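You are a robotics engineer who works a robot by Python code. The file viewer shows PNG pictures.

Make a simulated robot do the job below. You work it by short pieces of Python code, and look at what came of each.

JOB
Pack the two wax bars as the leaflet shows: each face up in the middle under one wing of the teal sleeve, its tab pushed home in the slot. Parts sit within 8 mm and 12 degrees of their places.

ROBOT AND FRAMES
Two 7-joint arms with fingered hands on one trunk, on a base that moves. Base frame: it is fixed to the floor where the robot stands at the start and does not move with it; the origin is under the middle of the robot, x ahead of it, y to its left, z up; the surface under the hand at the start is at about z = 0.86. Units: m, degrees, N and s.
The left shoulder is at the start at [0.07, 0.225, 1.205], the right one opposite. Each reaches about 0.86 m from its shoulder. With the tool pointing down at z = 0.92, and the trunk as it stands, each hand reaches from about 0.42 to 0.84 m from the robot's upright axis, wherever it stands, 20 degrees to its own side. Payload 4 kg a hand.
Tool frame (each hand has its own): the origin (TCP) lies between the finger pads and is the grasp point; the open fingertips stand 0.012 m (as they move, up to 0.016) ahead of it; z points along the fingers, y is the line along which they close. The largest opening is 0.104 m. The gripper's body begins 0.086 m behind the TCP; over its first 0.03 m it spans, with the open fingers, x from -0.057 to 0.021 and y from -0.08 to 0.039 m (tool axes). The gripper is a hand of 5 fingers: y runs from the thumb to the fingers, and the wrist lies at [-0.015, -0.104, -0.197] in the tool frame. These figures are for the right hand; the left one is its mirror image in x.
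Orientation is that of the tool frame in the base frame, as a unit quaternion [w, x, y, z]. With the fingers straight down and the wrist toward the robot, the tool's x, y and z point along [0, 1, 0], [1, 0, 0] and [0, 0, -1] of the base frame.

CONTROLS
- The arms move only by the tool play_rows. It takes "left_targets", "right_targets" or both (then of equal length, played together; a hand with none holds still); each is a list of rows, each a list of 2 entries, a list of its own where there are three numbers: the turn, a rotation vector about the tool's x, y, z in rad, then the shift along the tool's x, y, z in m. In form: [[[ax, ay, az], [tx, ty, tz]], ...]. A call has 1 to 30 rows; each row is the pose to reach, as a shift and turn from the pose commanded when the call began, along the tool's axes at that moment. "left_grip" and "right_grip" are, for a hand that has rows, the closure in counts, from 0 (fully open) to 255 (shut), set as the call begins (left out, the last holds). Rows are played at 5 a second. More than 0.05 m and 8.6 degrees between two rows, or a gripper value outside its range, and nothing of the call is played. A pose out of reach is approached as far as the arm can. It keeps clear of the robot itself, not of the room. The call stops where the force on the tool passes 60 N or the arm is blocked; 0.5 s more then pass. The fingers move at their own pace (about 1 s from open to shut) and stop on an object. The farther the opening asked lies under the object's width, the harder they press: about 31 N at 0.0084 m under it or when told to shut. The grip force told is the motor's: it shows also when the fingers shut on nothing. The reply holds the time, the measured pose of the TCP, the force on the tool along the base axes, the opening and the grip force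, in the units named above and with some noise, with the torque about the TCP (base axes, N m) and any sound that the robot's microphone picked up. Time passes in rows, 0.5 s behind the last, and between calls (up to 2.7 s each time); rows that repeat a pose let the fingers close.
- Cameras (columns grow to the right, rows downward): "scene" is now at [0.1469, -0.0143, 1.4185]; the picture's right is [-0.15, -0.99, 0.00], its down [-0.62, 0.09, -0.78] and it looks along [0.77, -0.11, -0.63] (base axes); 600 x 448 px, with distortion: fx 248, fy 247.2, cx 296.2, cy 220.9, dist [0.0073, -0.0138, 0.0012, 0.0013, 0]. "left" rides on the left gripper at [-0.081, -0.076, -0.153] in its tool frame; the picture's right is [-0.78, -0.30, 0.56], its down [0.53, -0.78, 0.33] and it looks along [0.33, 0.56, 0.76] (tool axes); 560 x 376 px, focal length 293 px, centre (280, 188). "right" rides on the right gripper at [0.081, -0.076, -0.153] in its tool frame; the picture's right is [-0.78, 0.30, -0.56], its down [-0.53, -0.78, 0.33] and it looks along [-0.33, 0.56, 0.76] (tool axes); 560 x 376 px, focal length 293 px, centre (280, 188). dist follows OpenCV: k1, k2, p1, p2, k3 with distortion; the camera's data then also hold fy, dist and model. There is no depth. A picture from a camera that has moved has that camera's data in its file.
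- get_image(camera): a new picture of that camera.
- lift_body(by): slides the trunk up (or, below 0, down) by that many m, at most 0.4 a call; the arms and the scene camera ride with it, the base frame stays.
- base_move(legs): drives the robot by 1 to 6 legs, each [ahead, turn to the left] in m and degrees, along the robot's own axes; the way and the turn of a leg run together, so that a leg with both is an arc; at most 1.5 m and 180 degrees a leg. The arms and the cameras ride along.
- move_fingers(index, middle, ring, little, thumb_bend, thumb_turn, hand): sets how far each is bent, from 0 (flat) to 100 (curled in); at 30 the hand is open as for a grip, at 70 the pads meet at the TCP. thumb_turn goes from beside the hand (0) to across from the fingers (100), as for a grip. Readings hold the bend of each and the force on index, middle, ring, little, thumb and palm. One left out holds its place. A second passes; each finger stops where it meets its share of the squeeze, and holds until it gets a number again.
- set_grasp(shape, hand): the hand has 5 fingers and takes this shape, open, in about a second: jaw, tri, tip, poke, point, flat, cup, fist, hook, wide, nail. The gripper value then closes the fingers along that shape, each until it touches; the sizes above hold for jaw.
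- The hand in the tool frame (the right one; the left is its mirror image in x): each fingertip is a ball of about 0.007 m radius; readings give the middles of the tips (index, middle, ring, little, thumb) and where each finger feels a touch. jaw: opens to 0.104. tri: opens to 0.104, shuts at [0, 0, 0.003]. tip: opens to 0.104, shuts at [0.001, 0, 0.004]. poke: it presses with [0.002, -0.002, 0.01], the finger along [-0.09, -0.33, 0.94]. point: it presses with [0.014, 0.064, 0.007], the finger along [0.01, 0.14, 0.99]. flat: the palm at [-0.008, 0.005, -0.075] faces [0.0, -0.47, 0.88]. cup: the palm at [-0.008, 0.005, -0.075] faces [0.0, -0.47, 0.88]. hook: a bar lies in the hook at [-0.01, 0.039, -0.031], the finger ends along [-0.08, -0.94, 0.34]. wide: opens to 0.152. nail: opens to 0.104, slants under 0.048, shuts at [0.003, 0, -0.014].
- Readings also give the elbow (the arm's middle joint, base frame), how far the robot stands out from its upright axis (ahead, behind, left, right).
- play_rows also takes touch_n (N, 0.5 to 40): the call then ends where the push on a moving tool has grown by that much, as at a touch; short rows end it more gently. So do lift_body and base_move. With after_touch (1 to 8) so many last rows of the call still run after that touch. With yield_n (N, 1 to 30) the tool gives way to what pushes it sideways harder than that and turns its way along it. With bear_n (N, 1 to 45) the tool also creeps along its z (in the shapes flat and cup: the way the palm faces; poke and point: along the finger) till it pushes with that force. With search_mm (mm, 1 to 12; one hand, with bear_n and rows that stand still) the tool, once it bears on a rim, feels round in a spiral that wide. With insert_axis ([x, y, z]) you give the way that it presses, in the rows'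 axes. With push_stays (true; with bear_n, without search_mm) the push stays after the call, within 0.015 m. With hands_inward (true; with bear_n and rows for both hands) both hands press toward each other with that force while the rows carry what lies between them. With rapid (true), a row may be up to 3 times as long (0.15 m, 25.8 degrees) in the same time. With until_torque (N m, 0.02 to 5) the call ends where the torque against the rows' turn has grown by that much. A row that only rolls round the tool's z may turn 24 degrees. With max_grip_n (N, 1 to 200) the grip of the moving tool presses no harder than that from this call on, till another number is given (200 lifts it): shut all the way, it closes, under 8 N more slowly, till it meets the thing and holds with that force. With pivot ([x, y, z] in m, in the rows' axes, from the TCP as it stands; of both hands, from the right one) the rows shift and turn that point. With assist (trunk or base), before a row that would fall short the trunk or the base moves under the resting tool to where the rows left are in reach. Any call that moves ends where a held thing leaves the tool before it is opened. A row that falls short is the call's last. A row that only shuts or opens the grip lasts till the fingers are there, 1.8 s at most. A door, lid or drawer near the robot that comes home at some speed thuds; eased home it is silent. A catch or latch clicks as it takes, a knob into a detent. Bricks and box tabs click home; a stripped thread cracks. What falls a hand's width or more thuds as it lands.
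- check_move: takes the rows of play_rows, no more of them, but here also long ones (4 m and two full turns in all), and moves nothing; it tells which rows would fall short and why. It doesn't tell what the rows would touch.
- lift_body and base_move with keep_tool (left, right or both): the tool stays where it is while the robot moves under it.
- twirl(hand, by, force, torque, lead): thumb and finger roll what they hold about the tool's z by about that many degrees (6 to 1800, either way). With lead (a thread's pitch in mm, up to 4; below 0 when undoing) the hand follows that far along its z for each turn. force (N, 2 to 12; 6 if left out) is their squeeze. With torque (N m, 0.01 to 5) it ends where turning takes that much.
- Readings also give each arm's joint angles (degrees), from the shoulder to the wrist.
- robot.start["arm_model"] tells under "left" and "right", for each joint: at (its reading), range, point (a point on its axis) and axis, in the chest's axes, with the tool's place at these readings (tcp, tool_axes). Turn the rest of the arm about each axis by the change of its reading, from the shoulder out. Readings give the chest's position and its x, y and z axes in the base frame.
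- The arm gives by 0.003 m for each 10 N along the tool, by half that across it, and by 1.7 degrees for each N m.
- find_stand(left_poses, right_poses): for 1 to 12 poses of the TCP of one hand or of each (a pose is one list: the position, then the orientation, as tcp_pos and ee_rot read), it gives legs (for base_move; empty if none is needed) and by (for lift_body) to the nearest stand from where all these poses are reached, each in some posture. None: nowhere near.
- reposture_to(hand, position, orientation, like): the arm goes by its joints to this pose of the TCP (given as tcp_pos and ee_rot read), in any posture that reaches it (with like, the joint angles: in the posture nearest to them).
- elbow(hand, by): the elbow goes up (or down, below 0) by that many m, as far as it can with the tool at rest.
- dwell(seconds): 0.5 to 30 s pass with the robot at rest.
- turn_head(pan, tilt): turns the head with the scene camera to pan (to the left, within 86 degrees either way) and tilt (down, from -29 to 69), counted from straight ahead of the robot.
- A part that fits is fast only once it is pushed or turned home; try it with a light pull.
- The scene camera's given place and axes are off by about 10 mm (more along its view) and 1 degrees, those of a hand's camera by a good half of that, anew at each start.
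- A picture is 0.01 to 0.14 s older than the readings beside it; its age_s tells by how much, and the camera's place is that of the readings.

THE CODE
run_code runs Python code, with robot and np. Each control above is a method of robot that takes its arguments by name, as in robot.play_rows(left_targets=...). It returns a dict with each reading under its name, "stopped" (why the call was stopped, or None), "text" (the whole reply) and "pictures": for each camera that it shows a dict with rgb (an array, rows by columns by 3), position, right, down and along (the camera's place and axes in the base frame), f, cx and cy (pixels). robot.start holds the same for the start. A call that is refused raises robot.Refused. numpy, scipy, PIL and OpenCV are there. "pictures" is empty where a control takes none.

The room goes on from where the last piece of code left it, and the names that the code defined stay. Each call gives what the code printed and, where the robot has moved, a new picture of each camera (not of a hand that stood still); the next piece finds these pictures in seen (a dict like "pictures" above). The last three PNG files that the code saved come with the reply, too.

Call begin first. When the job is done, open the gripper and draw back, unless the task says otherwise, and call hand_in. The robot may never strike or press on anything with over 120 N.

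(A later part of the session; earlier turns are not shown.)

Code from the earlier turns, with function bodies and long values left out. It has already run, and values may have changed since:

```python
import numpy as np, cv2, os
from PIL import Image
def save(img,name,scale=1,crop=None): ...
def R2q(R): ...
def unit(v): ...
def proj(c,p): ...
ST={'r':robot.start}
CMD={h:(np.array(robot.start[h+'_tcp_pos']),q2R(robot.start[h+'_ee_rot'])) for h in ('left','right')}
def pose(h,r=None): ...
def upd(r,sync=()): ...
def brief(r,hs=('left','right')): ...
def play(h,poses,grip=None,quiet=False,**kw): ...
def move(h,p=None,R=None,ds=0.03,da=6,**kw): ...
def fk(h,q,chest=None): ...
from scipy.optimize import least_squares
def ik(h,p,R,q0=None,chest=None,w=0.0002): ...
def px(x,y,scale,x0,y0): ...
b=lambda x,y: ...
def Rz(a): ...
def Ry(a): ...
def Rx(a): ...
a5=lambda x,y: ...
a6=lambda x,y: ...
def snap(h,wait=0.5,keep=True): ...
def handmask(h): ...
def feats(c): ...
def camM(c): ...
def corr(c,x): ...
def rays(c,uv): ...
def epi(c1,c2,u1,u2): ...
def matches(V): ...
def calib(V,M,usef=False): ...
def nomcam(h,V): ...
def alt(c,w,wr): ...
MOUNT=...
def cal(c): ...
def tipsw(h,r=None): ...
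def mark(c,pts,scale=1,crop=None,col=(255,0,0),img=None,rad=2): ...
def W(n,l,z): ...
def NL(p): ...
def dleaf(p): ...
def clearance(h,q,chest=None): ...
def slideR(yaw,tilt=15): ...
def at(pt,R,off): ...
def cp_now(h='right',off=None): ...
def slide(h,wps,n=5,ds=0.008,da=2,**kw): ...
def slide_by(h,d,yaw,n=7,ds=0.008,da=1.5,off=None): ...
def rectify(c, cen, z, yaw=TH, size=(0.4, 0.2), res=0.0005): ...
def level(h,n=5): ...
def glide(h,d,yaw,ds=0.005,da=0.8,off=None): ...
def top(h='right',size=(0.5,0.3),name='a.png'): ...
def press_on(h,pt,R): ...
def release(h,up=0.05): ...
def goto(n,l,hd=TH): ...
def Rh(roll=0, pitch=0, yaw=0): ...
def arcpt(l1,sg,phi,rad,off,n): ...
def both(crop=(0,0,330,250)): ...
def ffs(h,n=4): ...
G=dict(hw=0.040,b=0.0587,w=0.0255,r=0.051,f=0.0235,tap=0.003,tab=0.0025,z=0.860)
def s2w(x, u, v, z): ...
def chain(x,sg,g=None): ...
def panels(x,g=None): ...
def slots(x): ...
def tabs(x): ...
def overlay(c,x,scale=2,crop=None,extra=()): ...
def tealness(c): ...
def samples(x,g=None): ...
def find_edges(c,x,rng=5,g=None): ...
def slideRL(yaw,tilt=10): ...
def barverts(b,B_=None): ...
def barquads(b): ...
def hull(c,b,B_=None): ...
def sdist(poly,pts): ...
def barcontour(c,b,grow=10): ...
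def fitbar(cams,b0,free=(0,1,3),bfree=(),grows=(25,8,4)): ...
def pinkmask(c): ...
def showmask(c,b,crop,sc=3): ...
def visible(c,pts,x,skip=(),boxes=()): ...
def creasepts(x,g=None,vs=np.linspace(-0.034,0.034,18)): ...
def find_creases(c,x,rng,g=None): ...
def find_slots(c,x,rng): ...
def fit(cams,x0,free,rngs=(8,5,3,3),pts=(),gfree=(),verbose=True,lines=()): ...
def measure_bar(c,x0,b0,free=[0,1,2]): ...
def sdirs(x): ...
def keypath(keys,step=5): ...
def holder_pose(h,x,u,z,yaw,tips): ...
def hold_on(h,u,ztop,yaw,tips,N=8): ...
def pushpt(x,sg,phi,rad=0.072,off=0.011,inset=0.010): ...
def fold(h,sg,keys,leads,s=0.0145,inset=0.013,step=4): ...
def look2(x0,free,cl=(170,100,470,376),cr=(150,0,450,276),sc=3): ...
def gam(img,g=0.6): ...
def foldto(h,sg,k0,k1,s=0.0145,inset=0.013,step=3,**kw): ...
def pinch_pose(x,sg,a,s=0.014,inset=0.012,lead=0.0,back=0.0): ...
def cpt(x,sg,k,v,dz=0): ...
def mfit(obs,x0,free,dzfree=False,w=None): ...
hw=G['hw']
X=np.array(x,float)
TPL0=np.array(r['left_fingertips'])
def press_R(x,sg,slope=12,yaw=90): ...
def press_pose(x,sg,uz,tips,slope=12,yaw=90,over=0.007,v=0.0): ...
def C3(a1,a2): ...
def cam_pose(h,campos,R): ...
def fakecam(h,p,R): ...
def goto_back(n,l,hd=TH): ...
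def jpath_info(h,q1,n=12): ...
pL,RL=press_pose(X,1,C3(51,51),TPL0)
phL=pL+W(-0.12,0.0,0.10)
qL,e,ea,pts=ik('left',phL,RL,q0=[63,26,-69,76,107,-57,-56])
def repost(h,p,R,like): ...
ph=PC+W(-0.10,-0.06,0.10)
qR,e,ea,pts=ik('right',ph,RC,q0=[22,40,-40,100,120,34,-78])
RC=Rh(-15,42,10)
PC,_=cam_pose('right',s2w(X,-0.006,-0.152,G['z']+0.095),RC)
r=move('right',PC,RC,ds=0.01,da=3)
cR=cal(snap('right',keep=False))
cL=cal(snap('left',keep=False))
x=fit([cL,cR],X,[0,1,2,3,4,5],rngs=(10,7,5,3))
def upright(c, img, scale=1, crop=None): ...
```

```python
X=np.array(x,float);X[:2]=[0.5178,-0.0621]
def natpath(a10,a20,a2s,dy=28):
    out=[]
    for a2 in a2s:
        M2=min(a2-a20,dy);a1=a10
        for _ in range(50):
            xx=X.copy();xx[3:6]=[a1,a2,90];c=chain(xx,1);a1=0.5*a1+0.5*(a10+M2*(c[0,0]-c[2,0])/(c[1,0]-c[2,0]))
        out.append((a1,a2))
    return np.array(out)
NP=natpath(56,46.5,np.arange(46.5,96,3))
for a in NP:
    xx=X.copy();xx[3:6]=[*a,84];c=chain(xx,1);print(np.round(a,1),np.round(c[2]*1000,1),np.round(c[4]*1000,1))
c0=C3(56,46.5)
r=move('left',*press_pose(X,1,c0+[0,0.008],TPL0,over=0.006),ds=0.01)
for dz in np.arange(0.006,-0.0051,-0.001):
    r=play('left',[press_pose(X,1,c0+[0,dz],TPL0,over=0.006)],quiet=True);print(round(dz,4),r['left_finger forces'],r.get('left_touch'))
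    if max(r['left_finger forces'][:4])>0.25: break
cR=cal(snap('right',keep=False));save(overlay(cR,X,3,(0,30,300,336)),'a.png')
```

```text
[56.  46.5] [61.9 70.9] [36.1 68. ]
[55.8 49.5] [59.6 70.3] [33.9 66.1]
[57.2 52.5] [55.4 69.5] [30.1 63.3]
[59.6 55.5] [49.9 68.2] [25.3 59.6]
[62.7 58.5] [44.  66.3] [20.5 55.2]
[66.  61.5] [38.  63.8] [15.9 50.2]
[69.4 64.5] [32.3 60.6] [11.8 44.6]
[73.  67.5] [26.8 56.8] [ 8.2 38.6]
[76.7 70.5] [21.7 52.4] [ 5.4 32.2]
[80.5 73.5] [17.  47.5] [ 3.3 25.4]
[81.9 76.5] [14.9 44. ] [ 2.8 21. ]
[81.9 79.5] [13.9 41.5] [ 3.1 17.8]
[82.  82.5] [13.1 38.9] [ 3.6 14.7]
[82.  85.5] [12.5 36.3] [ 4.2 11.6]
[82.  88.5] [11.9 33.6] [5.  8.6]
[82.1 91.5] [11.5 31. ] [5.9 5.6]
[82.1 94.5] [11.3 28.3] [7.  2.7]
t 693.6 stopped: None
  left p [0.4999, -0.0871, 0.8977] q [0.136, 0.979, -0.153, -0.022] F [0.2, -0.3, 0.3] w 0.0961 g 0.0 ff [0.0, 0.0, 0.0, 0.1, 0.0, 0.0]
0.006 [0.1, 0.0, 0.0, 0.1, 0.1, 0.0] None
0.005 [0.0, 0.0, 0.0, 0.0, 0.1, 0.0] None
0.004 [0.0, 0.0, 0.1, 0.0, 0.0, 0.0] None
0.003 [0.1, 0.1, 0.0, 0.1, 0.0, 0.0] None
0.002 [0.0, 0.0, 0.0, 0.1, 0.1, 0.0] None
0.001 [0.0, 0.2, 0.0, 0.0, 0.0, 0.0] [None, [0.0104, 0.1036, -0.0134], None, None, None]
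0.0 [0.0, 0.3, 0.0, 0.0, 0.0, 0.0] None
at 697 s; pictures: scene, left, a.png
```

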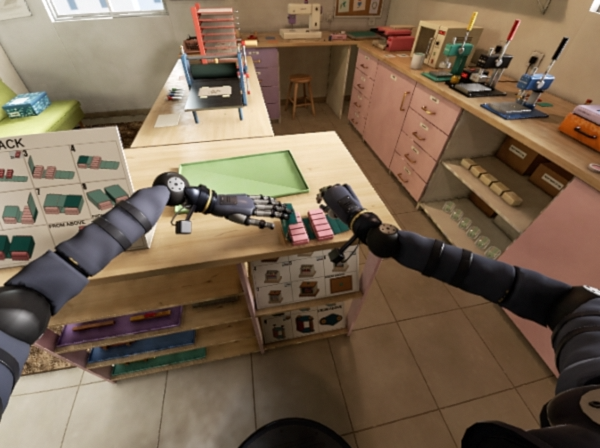

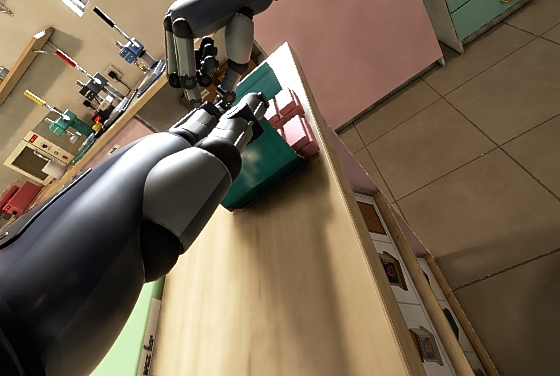

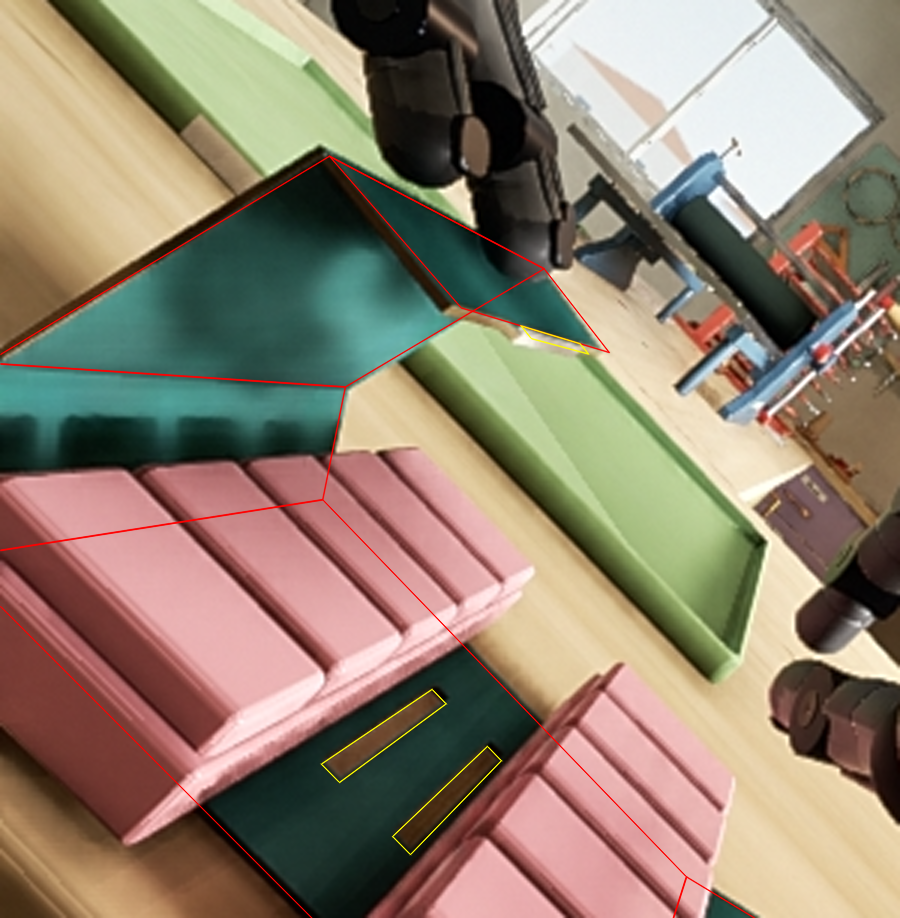

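```python
def presspath(h,sg,tips,As,off=(0,0),**kw):
    log=[]
    for i in range(0,len(As),2):
        r=play(h,[press_pose(X,sg,C3(*a)+np.array(off),tips,over=0.006) for a in As[i:i+2]],quiet=True,**kw)
        print(np.round(As[min(i+1,len(As)-1)],1),r[h+'_finger forces'][:4],r.get(h+'_touch'),r['stopped'])
        if r['stopped']: break
    return r
NP=natpath(56,46.5,np.arange(46.5,96,1.5))
r=presspath('left',1,TPL0,NP[1:17],off=(0,-0.0005))
cR=cal(snap('right',keep=False));x0=X.copy();x0[3:6]=[*NP[16],84]
x=fit([cR],x0,[0,1,2,3,4,5],rngs=(12,8,5,3))
save(overlay(cR,x,3,(0,60,300,366)),'a.png')
```

```text
[55.8 49.5] [0.1, 0.3, 0.0, 0.0] [None, [0.0109, 0.1041, -0.0137], None, None, None] None
[57.2 52.5] [0.0, 0.1, 0.0, 0.1] None None
[59.6 55.5] [0.0, 0.1, 0.3, 0.1] None None
[62.7 58.5] [0.2, 0.0, 0.5, 0.0] [None, None, [0.0315, 0.0954, -0.0197], None, None] None
[66.  61.5] [0.7, 0.0, 0.5, 0.0] [[-0.0111, 0.0944, -0.0188], None, [0.0333, 0.0948, -0.0193], None, None] None
[69.4 64.5] [0.3, 0.0, 0.3, 0.0] [[-0.0119, 0.0952, -0.0194], None, [0.0321, 0.0961, -0.0181], None, None] None
[73.  67.5] [0.6, 0.0, 0.3, 0.0] [[-0.012, 0.0952, -0.019], None, None, None, None] None
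[76.7 70.5] [0.6, 0.0, 0.3, 0.1] [[-0.0113, 0.0963, -0.0184], None, [0.0319, 0.0954, -0.0192], None, None] None
fit [ 0.5177 -0.0615] [ 2.3 79.6 67.7 86.6 15.   0.   0. ] n [(53, 1, 1)] med 0.27 {}
at 704 s; pictures: scene, left, a.png
```

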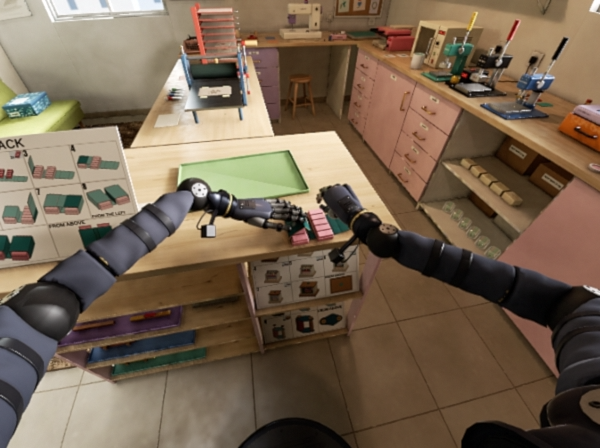

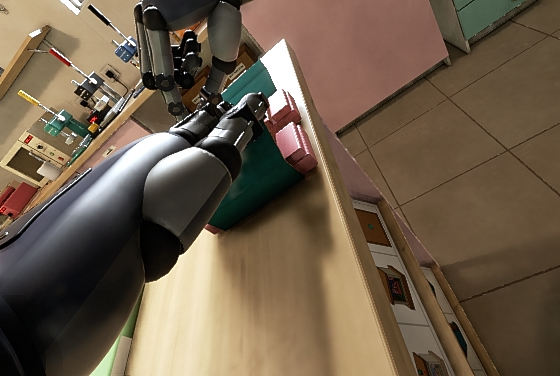

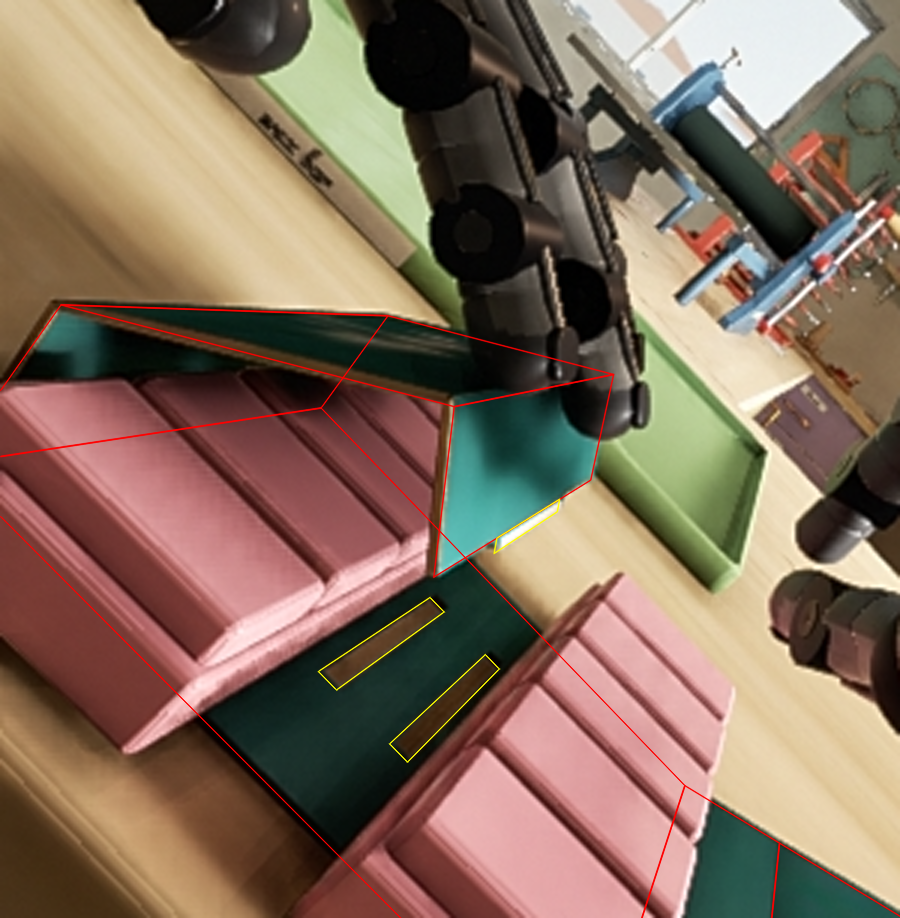

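```python
X[:3]=x[:3]
r=presspath('left',1,TPL0,NP[17:29],off=(0.0005,-0.0005))
cR=cal(snap('right',keep=False));x0=X.copy();x0[3:6]=[*NP[28],86]
x=fit([cR],x0,[0,1,2,3,4,5],rngs=(10,7,5,3));print(np.round(chain(x,1)*1000,1))
save(overlay(cR,x,3,(0,60,300,366)),'a.png');save(gam(cR['rgb'],0.8),'b.png',scale=8,crop=(60,200,200,330))
```

```text
[80.5 73.5] [0.2, 0.2, 0.3, 0.0] None None
[81.9 76.5] [0.2, 0.2, 0.2, 0.0] None None
[81.9 79.5] [0.3, 0.3, 0.2, 0.0] None None
[82.  82.5] [0.2, 0.3, 0.2, 0.1] [None, [0.0117, 0.099, -0.0176], None, None, None] None
[82.  85.5] [0.3, 0.0, 0.1, 0.0] None None
[82.  88.5] [0.3, 0.0, 0.2, 0.1] [[-0.0108, 0.0948, -0.0182], None, None, None, None] None
fit [ 0.5185 -0.0615] [ 2.1 89.9 84.3 84.9 15.   0.   0. ] n [(37, 2, 0)] med 0.15 {}
[[58.7  0. ]
 [58.7 25.5]
 [ 8.  30.7]
 [ 3.6  7.6]
 [ 3.1  5.1]]
at 709 s; pictures: scene, left, a.png, b.png
```

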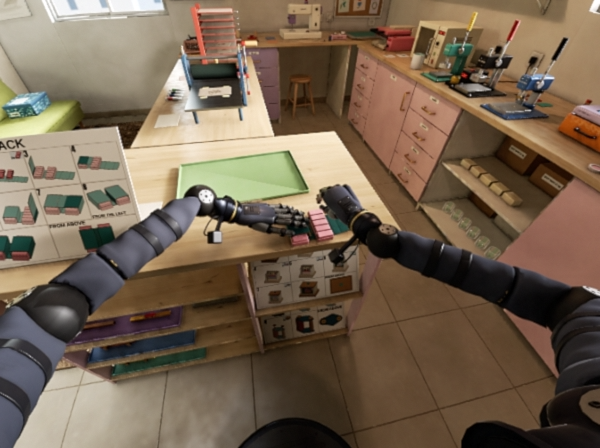

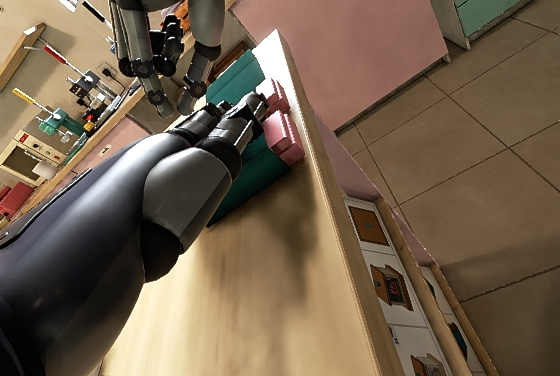

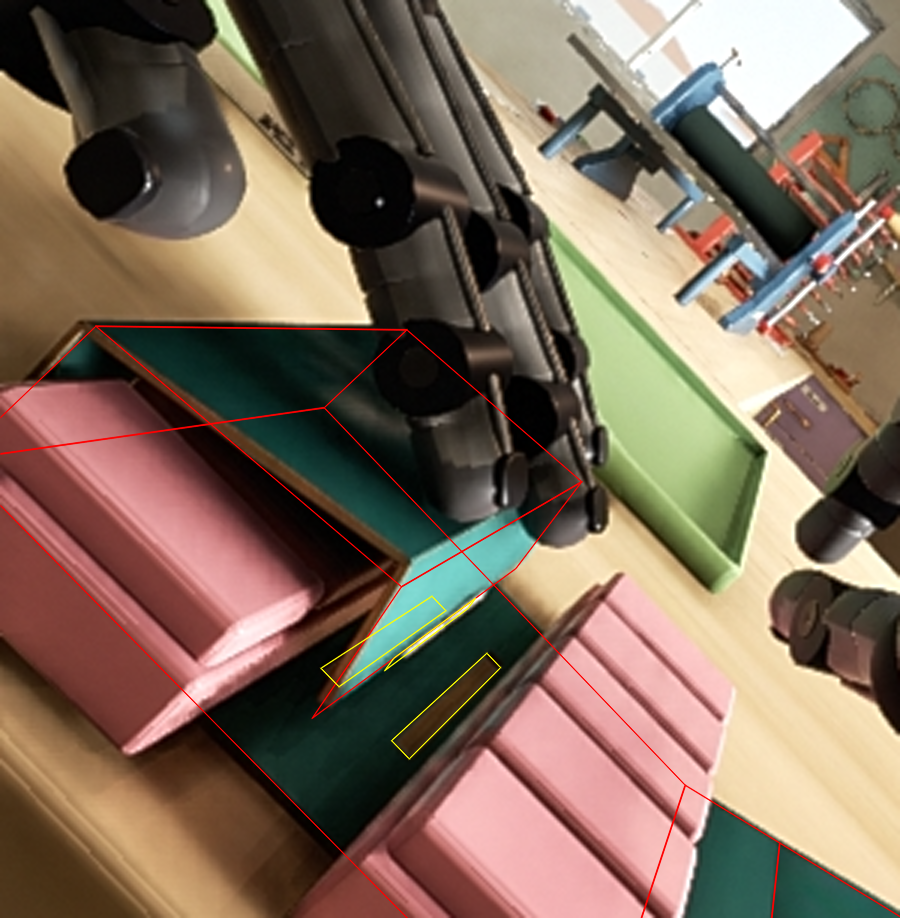

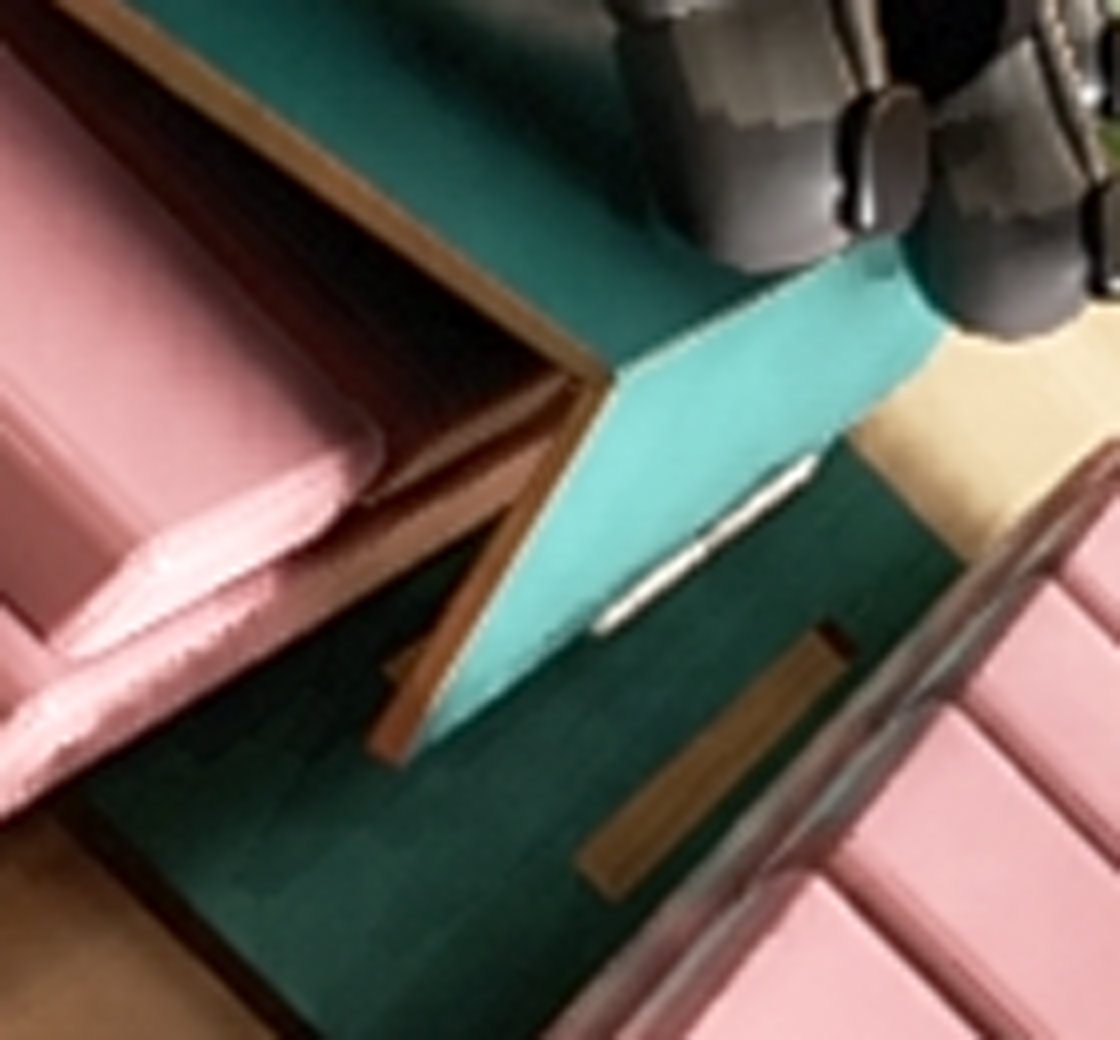

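```python
def mpt(x,sg,k,v,t=0.0):
    # point on the chain (hinges at mid-thickness); t = offset to the outer side of the panel that ends at k
    c=chain(x,sg);d=unit(c[k]-c[k-1]);m=np.array([d[1],-d[0]]);q=c[k]+t*m
    return s2w(x,sg*q[0],v,G['z']-0.001+q[1])
def mfit2(c,obs,x0,free):
    sc=np.array([0.001,0.001,0.5]+[1.]*6)[free]
    def f(y):
        xx=np.array(x0,float);xx[free]+=y*sc
        return np.r_[np.concatenate([proj(c,fn(xx))[0]-np.array(uv) for fn,uv in obs]),y*0.02]
    s=least_squares(f,np.zeros(len(free)));xx=np.array(x0,float);xx[free]+=s.x*sc
    print(np.round(xx[:2],4),np.round(xx[2:],1),'res',np.round(s.fun[:2*len(obs)],1));return xx
P8=lambda a,b:px(a,b,8,60,200)
slotobs=[(lambda x:s2w(x,-0.0059,-0.019,G['z']),P8(573,860)),(lambda x:s2w(x,-0.0099,-0.019,G['z']),P8(615,902)),(lambda x:s2w(x,-0.0099,0.019,G['z']),P8(853,650)),(lambda x:s2w(x,-0.0059,0.019,G['z']),P8(828,617)),(lambda x:s2w(x,0.0099,-0.019,G['z']),P8(383,672))]
obs=slotobs+[(lambda x:mpt(x,1,2,-hw),P8(596,378)),(lambda x:mpt(x,1,3,-hw+0.003),P8(385,757)),(lambda x:mpt(x,1,4,-0.016,0.001),P8(599,636)),(lambda x:mpt(x,1,4,0.016,0.001),P8(817,463)),(lambda x:mpt(x,1,1,-hw),px(88,324,3,0,60))]
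x=mfit2(cR,obs,x0,[0,1,2,3,4,5]);print(np.round(chain(x,1)*1000,1))
save(gam(cR['rgb'],0.7),'b.png',scale=8,crop=(0,140,160,260))
```

```text
[ 0.519  -0.0618] [ 2.2 86.  84.2 85.1 15.   0.   0. ] res [-0.1 -0.8  0.5  0.   0.8  1.2 -0.6  0.5  0.2 -1.3  1.1  0.2  1.  -1.1 -0.4  0.3 -1.2  1.9 -1.2 -0.3]
[[58.7  0. ]
 [60.5 25.4]
 [10.2 34.1]
 [ 4.3 11.4]
 [ 3.6  9. ]]
at 709 s; pictures: b.png
```

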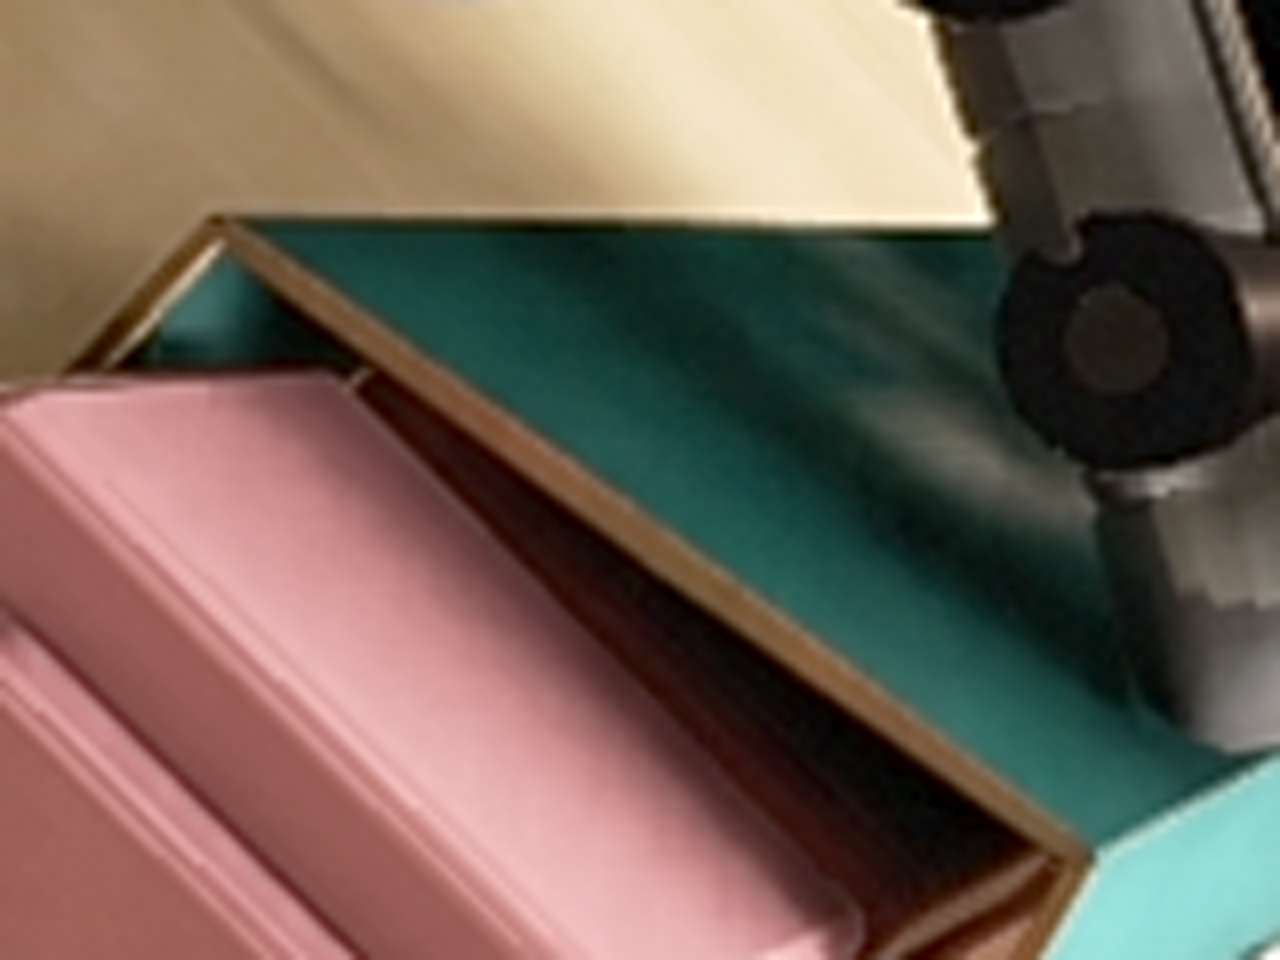

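```python
X[:3]=x[:3]
def nudge(h,sg,du,dz,dv=0,ds=0.001,**kw):
    ev,eu=sdirs(X);p,R=CMD[h]
    r=move(h,p+sg*du*eu+dv*ev+np.array([0,0,dz]),R,ds=ds,quiet=True,**kw)
    extra=[l for l in r['text'].split('\n') if any(w in l.lower() for w in ('sound','click','hear','thud','microphone'))]
    print('nudge',du,dz,r[h+'_finger forces'],r[h+'_contact_force'],r['stopped'],np.round(NL(r[h+'_tcp_pos']),4),extra);return r
r=nudge('left',1,0.0008,-0.005)
cR=cal(snap('right',keep=False));save(gam(cR['rgb'],0.8),'b.png',scale=8,crop=(60,200,200,330))
```

```text
nudge 0.0008 -0.005 [0.0, 0.7, 0.0, 0.0, 0.1, 0.0] [0.0, -1.0, 0.8] None [0.5027 0.0401 0.8477] []
at 711 s; pictures: scene, left, b.png
```

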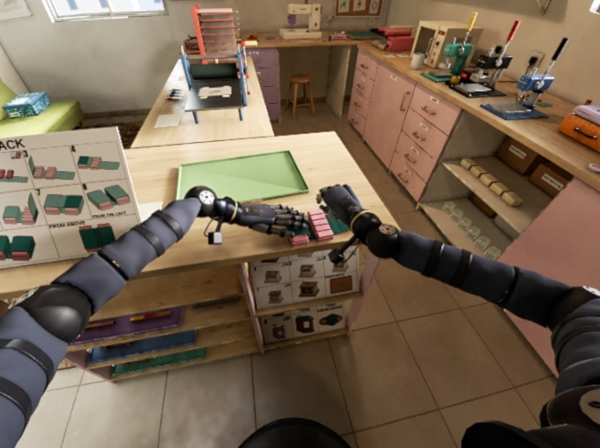

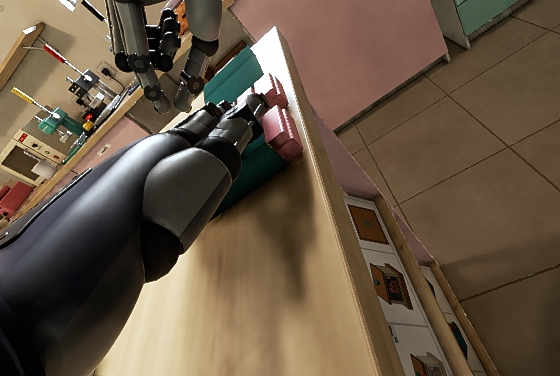

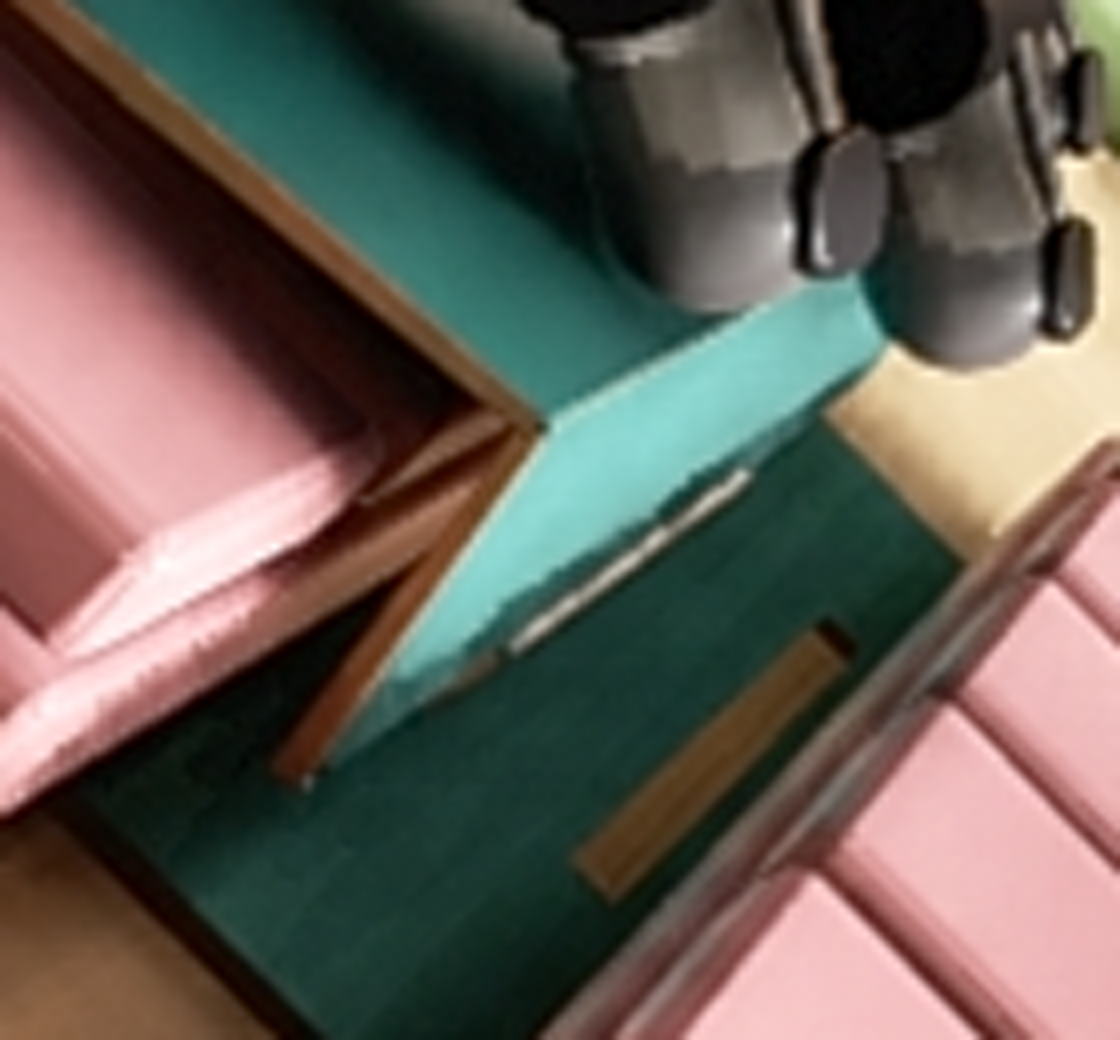

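```python
obs=slotobs[:4]+[(lambda x:s2w(x,0.0059,-0.019,G['z']),P8(432,708)),(lambda x:mpt(x,1,2,-hw),P8(531,424)),(lambda x:mpt(x,1,3,-hw+0.003),P8(290,778)),(lambda x:mpt(x,1,4,-0.016,0.001),P8(514,654)),(lambda x:mpt(x,1,4,0.016,0.001),P8(750,480))]
x=mfit2(cR,obs,x,[0,1,2,3,4,5]);print(np.round(chain(x,1)*1000,1))
print(ST['r']['text'])
```

```text
[ 0.5189 -0.0616] [ 2.7 82.4 92.1 84.2 15.   0.   0. ] res [-0.2 -0.7  0.5  0.   0.4  0.8 -1.1  0.2 -0.2  0.4  0.2 -0.4  1.2 -0.7 -0.2  0.3 -1.7  1.2]
[[58.7  0. ]
 [62.1 25.3]
 [11.3 30.2]
 [ 6.7  7.1]
 [ 6.2  4.7]]
time_s: 711.4
left_tcp_pos: [0.4866, -0.1326, 0.8478]
left_ee_rot: [0.139, 0.979, -0.151, -0.021]
left_contact_force: [0.4, -0.6, -0.8]
left_mean force: [0.04, -0.7, 0.57]
left_wrist_torque: [-0.03, -0.01, -0.01]
left_grip_width: 0.0001
left_grasp_force: 0.1
left_shape: flat
left_bend: [0.0, 0.0, 0.0, 0.0, 70.0, 0.0]
left_finger forces: [0.3, 0.4, 0.0, 0.0, 0.0, 0.1]
left_fingertips: [[-0.0118, 0.0955, -0.0253], [0.0113, 0.1064, -0.0197], [0.0333, 0.0983, -0.0239], [0.0543, 0.0755, -0.0365], [-0.0394, 0.0569, -0.0469]]
left_touch: [-, [0.0105, 0.0982, -0.017], -, -, -]
left_joint angles: [60.6, 15.4, -67.0, 62.6, 103.1, -55.6, -61.2]
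left_elbow: [0.3821, 0.2711, 1.0255]
right_tcp_pos: [0.4815, -0.2813, 0.924]
right_ee_rot: [0.344, 0.615, 0.674, 0.221]
right_contact_force: [-0.2, -0.1, -0.4]
right_mean force: [-0.03, 0.15, 0.56]
right_wrist_torque: [-0.02, -0.01, 0.02]
right_grip_width: 0.002
right_grasp_force: 0.0
right_shape: tip
right_bend: [68.0, 93.0, 95.0, 96.0, 69.0, 100.0]
right_finger forces: [0.0, 0.0, 0.1, 0.0, 0.0, 0.1]
right_fingertips: [[0.0005, 0.0073, 0.0037], [-0.0088, -0.0039, -0.0473], [-0.0247, -0.0082, -0.0554], [-0.0362, -0.0084, -0.062], [-0.0001, -0.0085, 0.0032]]
right_joint angles: [37.0, 54.1, -58.2, 107.4, 152.0, 27.4, -101.8]
right_elbow: [-0.0149, -0.4088, 1.0174]
trunk travel left (down, up): [-0.672, 0.268]
robot x, y, heading: [-0.0502, 0.1111, -19.3]
stands out: [0.653, 0.27, 0.375, 0.561]
chest position: [-0.0501, 0.1133, 1.1761]
chest axes: [[0.9433, -0.3319, -0.0001], [0.3319, 0.9433, 0.0001], [0.0001, -0.0001, 1.0]]
head pan, tilt: [-12.0, 45.0]
at 711 s; pictures: none, as the robot has not moved
```

```python
for i in range(9):
    r=nudge('left',1,0.0,-0.001)
    ks=[k for k in r if 'sound' in k or 'heard' in k]
    if ks: print({k:r[k] for k in ks})
    if sum(r['left_finger forces'][:4])>3.5 or ks: break
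cR=cal(snap('right',keep=False));save(gam(cR['rgb'],0.7),'b.png',scale=8,crop=(60,200,200,330))
```

```text
nudge 0.0 -0.001 [0.2, 0.3, 0.1, 0.0, 0.1, 0.0] [0.0, -0.5, 0.8] None [0.5035 0.0392 0.8477] []
nudge 0.0 -0.001 [0.2, 0.3, 0.1, 0.1, 0.0, 0.0] [-0.5, 0.8, 0.1] None [0.5032 0.0398 0.8453] []
nudge 0.0 -0.001 [0.2, 0.4, 0.1, 0.1, 0.0, 0.0] [-0.2, -0.8, 0.5] None [0.5029 0.0414 0.8441] []
nudge 0.0 -0.001 [0.5, 0.3, 0.3, 0.0, 0.0, 0.0] [0.5, -0.2, 1.1] None [0.5035 0.0392 0.8432] ['heard: click']
{'heard': 'click'}
at 715 s; pictures: scene, left, b.png
```

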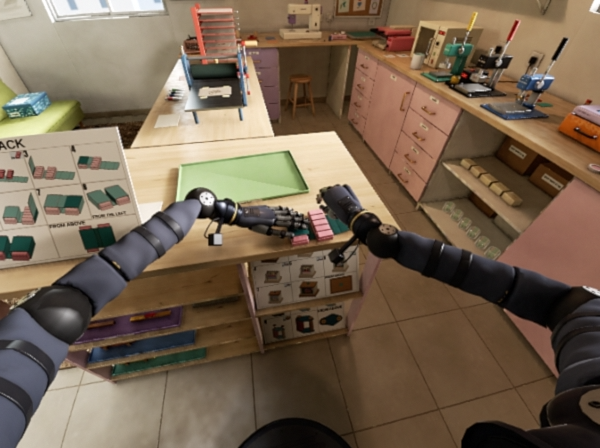

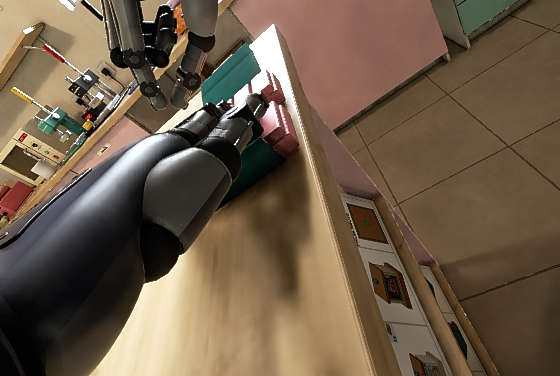

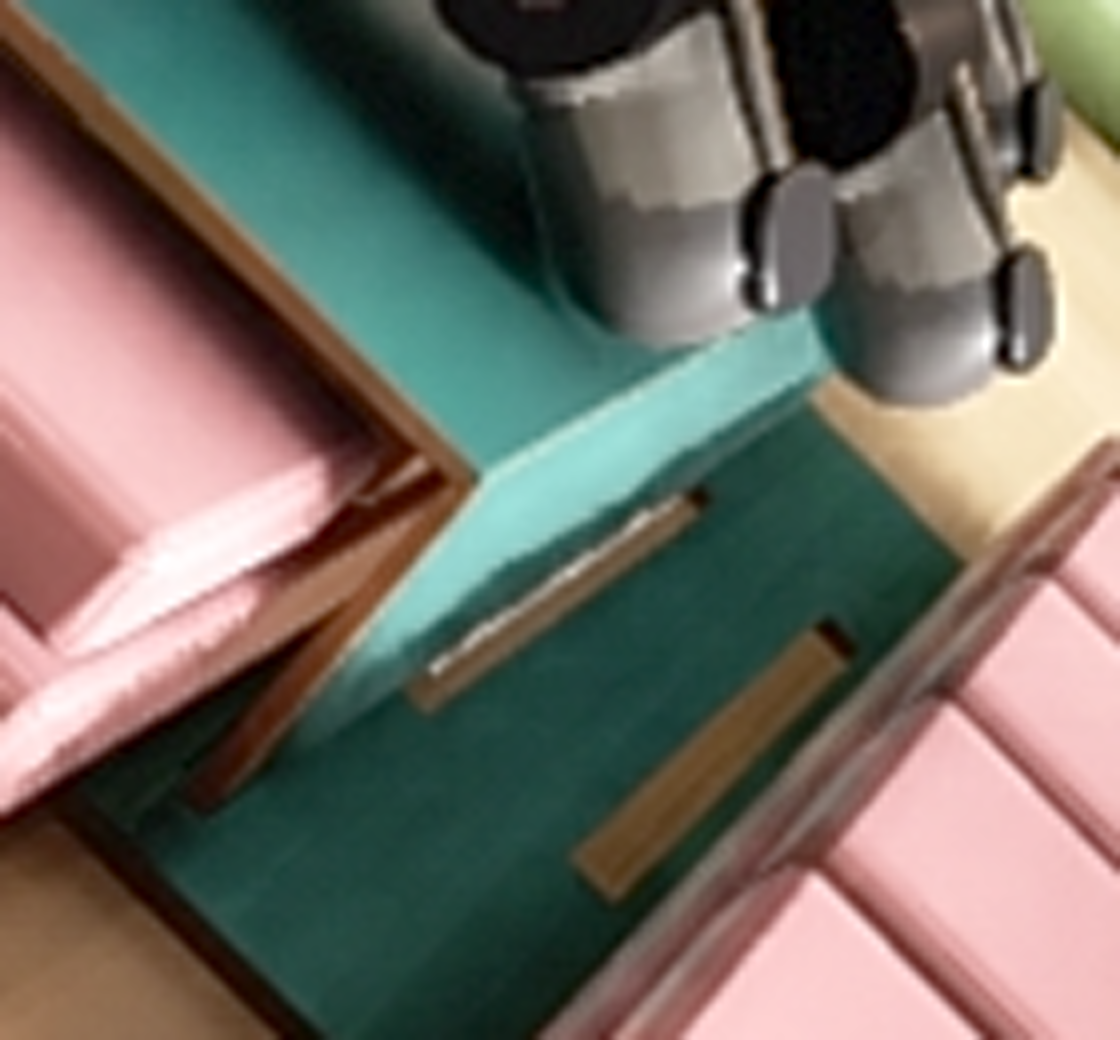

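```python
for i in range(4):
    r=nudge('left',1,0.0,-0.0007)
    if sum(r['left_finger forces'][:4])>3.0: break
r=nudge('left',1,-0.003,0.0)
cR1=cal(snap('right',keep=False))
r=nudge('left',1,0.0,0.006)
r=nudge('left',1,0.0,0.02,ds=0.005)
cR=cal(snap('right',keep=False));save(np.hstack([cv2.resize(gam(c['rgb'],0.7)[150:330,0:200],None,fx=4.5,fy=4.5,interpolation=cv2.INTER_CUBIC) for c in (cR1,cR)]),'b.png')
```

```text
nudge 0.0 -0.0007 [0.2, 1.0, 0.3, 0.0, 0.0, 0.0] [-0.2, -0.9, 1.5] None [0.5035 0.0393 0.8427] []
nudge 0.0 -0.0007 [0.7, 0.5, 0.5, 0.0, 0.1, 0.0] [0.2, -1.1, 2.2] None [0.5024 0.0395 0.8422] []
nudge 0.0 -0.0007 [0.9, 0.4, 0.8, 0.0, 0.0, 0.1] [0.4, -0.5, 2.1] None [0.5027 0.0401 0.842 ] []
nudge 0.0 -0.0007 [4.6, 0.1, 0.0, 0.0, 0.1, 0.0] [-1.1, -1.0, 4.6] None [0.5017 0.0397 0.8426] []
nudge -0.003 0.0 [0.0, 0.1, 3.1, 0.0, 0.0, 0.0] [-0.7, 1.2, 3.1] None [0.5023 0.0385 0.8409] []
nudge 0.0 0.006 [0.1, 0.1, 0.4, 0.0, 0.0, 0.1] [-0.2, -0.3, 0.9] None [0.502  0.0356 0.8459] []
nudge 0.0 0.02 [0.0, 0.0, 0.0, 0.0, 0.0, 0.0] [-1.2, 0.4, -0.7] None [0.5027 0.0358 0.8676] []
at 723 s; pictures: scene, left, b.png
```

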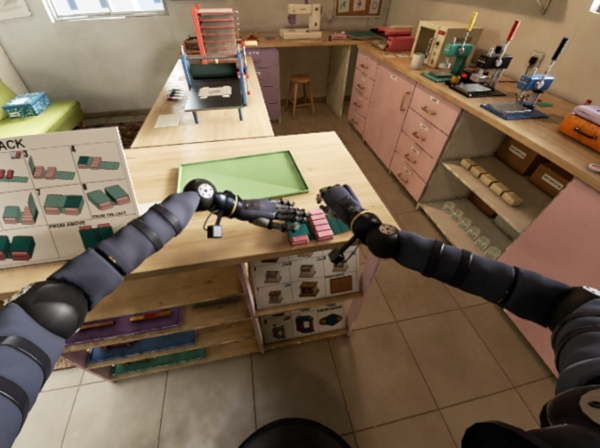

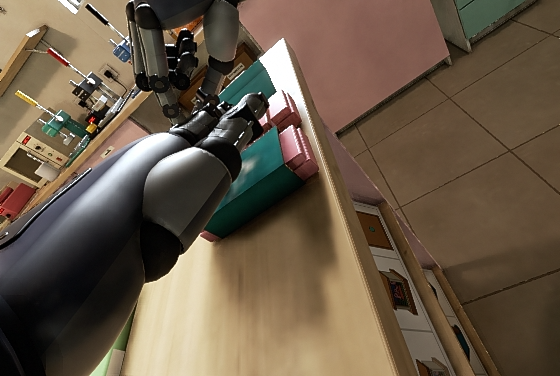

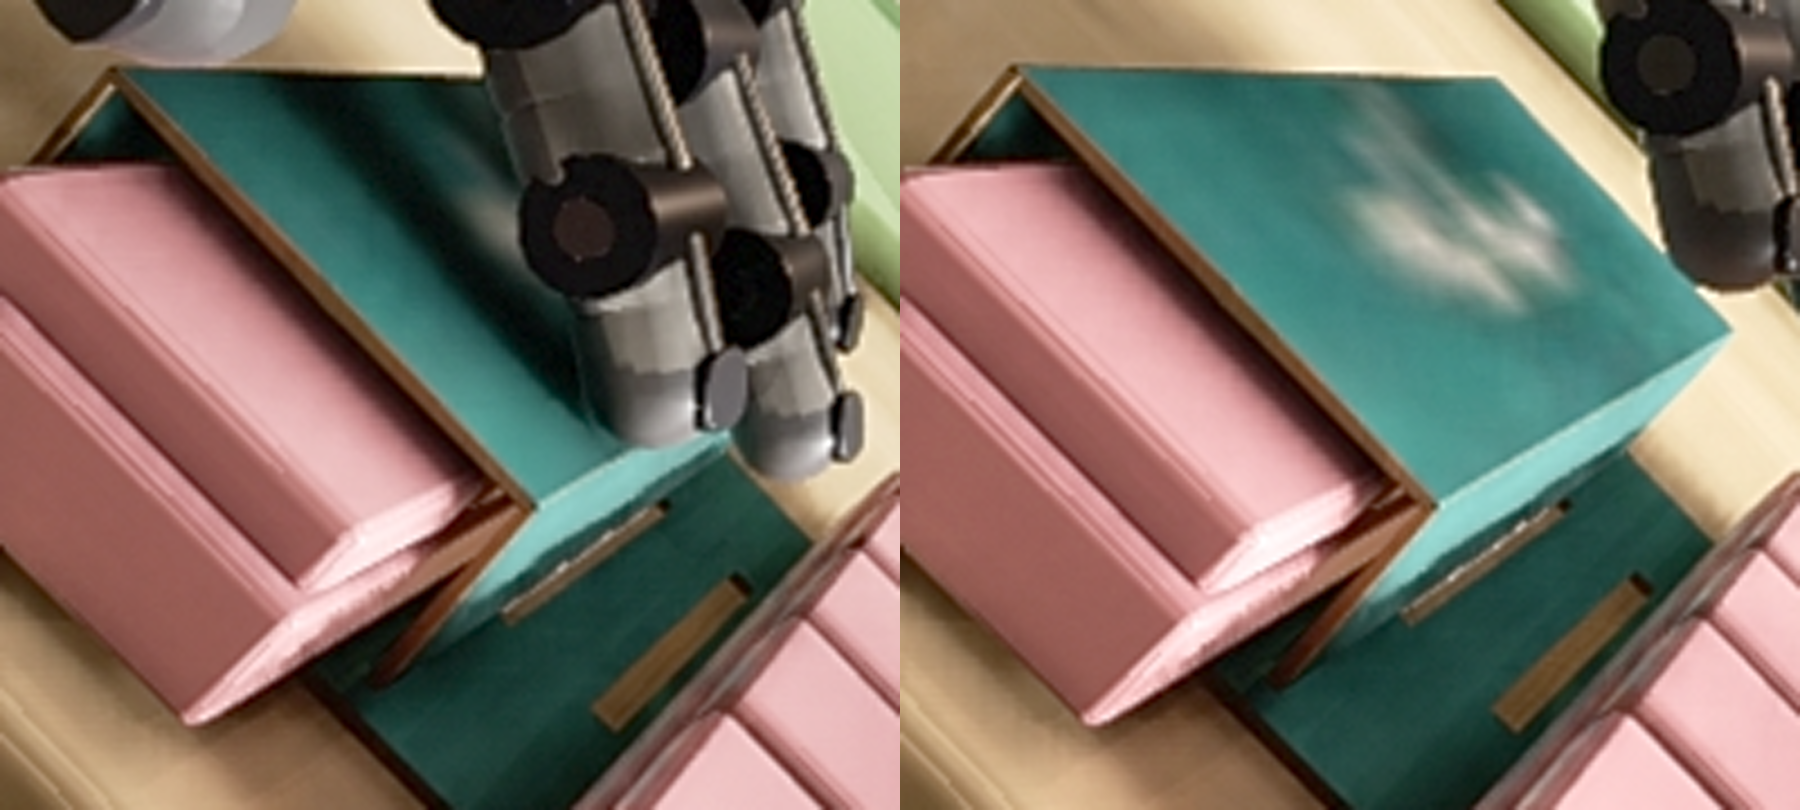

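```python
P45=lambda a,b:px(a-900,b,4.5,0,150)
obs=[(lambda x:s2w(x,-0.0059,-0.019,G['z']),P45(1493,712)),(lambda x:s2w(x,-0.0099,-0.019,G['z']),P45(1517,733)),(lambda x:s2w(x,-0.0099,0.019,G['z']),P45(1652,595)),(lambda x:s2w(x,-0.0059,0.019,G['z']),P45(1637,577)),
 (lambda x:mpt(x,1,1,-hw),P45(1019,73)),(lambda x:mpt(x,1,2,-hw),P45(1426,503)),(lambda x:mpt(x,1,3,-hw+0.003),P45(1277,680)),(lambda x:mpt(x,1,2,hw,0.001),P45(1731,328)),(lambda x:mpt(x,1,1,hw,0.001),P45(1497,78))]
x=mfit2(cR,obs,x,[0,1,2,3,4,5]);print(np.round(chain(x,1)*1000,1));X=np.array(x)
p,R=CMD['right'];r=move('right',p+W(-0.05,-0.04,0.05),R,ds=0.02,quiet=True)
p,R=CMD['right'];r=move('right',p+W(-0.10,-0.03,0.0),R,ds=0.025)
r=nudge('left',1,0.03,0.025,ds=0.015)
r=upd(robot.move_fingers(index=12,middle=0,ring=12,little=10,hand='left'));r=upd(robot.dwell(seconds=0.5));TPL=np.array(r['left_fingertips']);print(TPL)
hold_on('left',0.040,0.887,-85,TPL,N=12)
```

```text
[ 0.519  -0.0621] [ 1.8 82.9 97.7 84.8 15.   0.   0. ] res [-0.1 -1.3  0.5  0.1  0.8  0.7 -0.5 -0.1 -0.1 -0.8  0.6  0.  -0.3  0.3  0.9  1.  -1.5  0.3]
[[58.7  0. ]
 [61.9 25.3]
 [10.9 24.8]
 [ 8.9  1.4]
 [ 8.7 -1.1]]
t 725.6 stopped: None
  right p [0.3188, -0.2964, 0.9717] q [0.344, 0.616, 0.673, 0.222] F [0.0, 0.8, -0.5] w 0.002 g 0.1 ff [0.1, 0.0, 0.1, 0.0, 0.0, 0.0]
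nudge 0.03 0.025 [0.0, 0.0, 0.1, 0.0, 0.1, 0.0] [1.4, -0.8, -0.6] None [0.5008 0.0653 0.8901] []
[[-0.0096  0.082  -0.0107]
 [ 0.0107  0.107  -0.0194]
 [ 0.0313  0.0915 -0.0172]
 [ 0.0518  0.07   -0.0302]
 [-0.0394  0.0569 -0.0469]]
t 733.5 stopped: None
  left p [0.482, -0.1122, 0.8656] q [0.079, 0.986, -0.104, -0.107] F [-0.4, -0.1, 4.3] w 0.0398 g 2.1 ff [3.6, 0.1, 0.0, 0.1, 0.1, 0.1]
   >> left_touch: [[-0.0072, 0.0822, -0.0058], -, -, -, -]
[12.0, 0.0, 3.0, 9.0, 73.0, 5.0] [array([ 0.4965, -0.0204,  0.8913]), array([ 0.5381, -0.0265,  0.8944])]
at 733 s; pictures: scene, right, left
```

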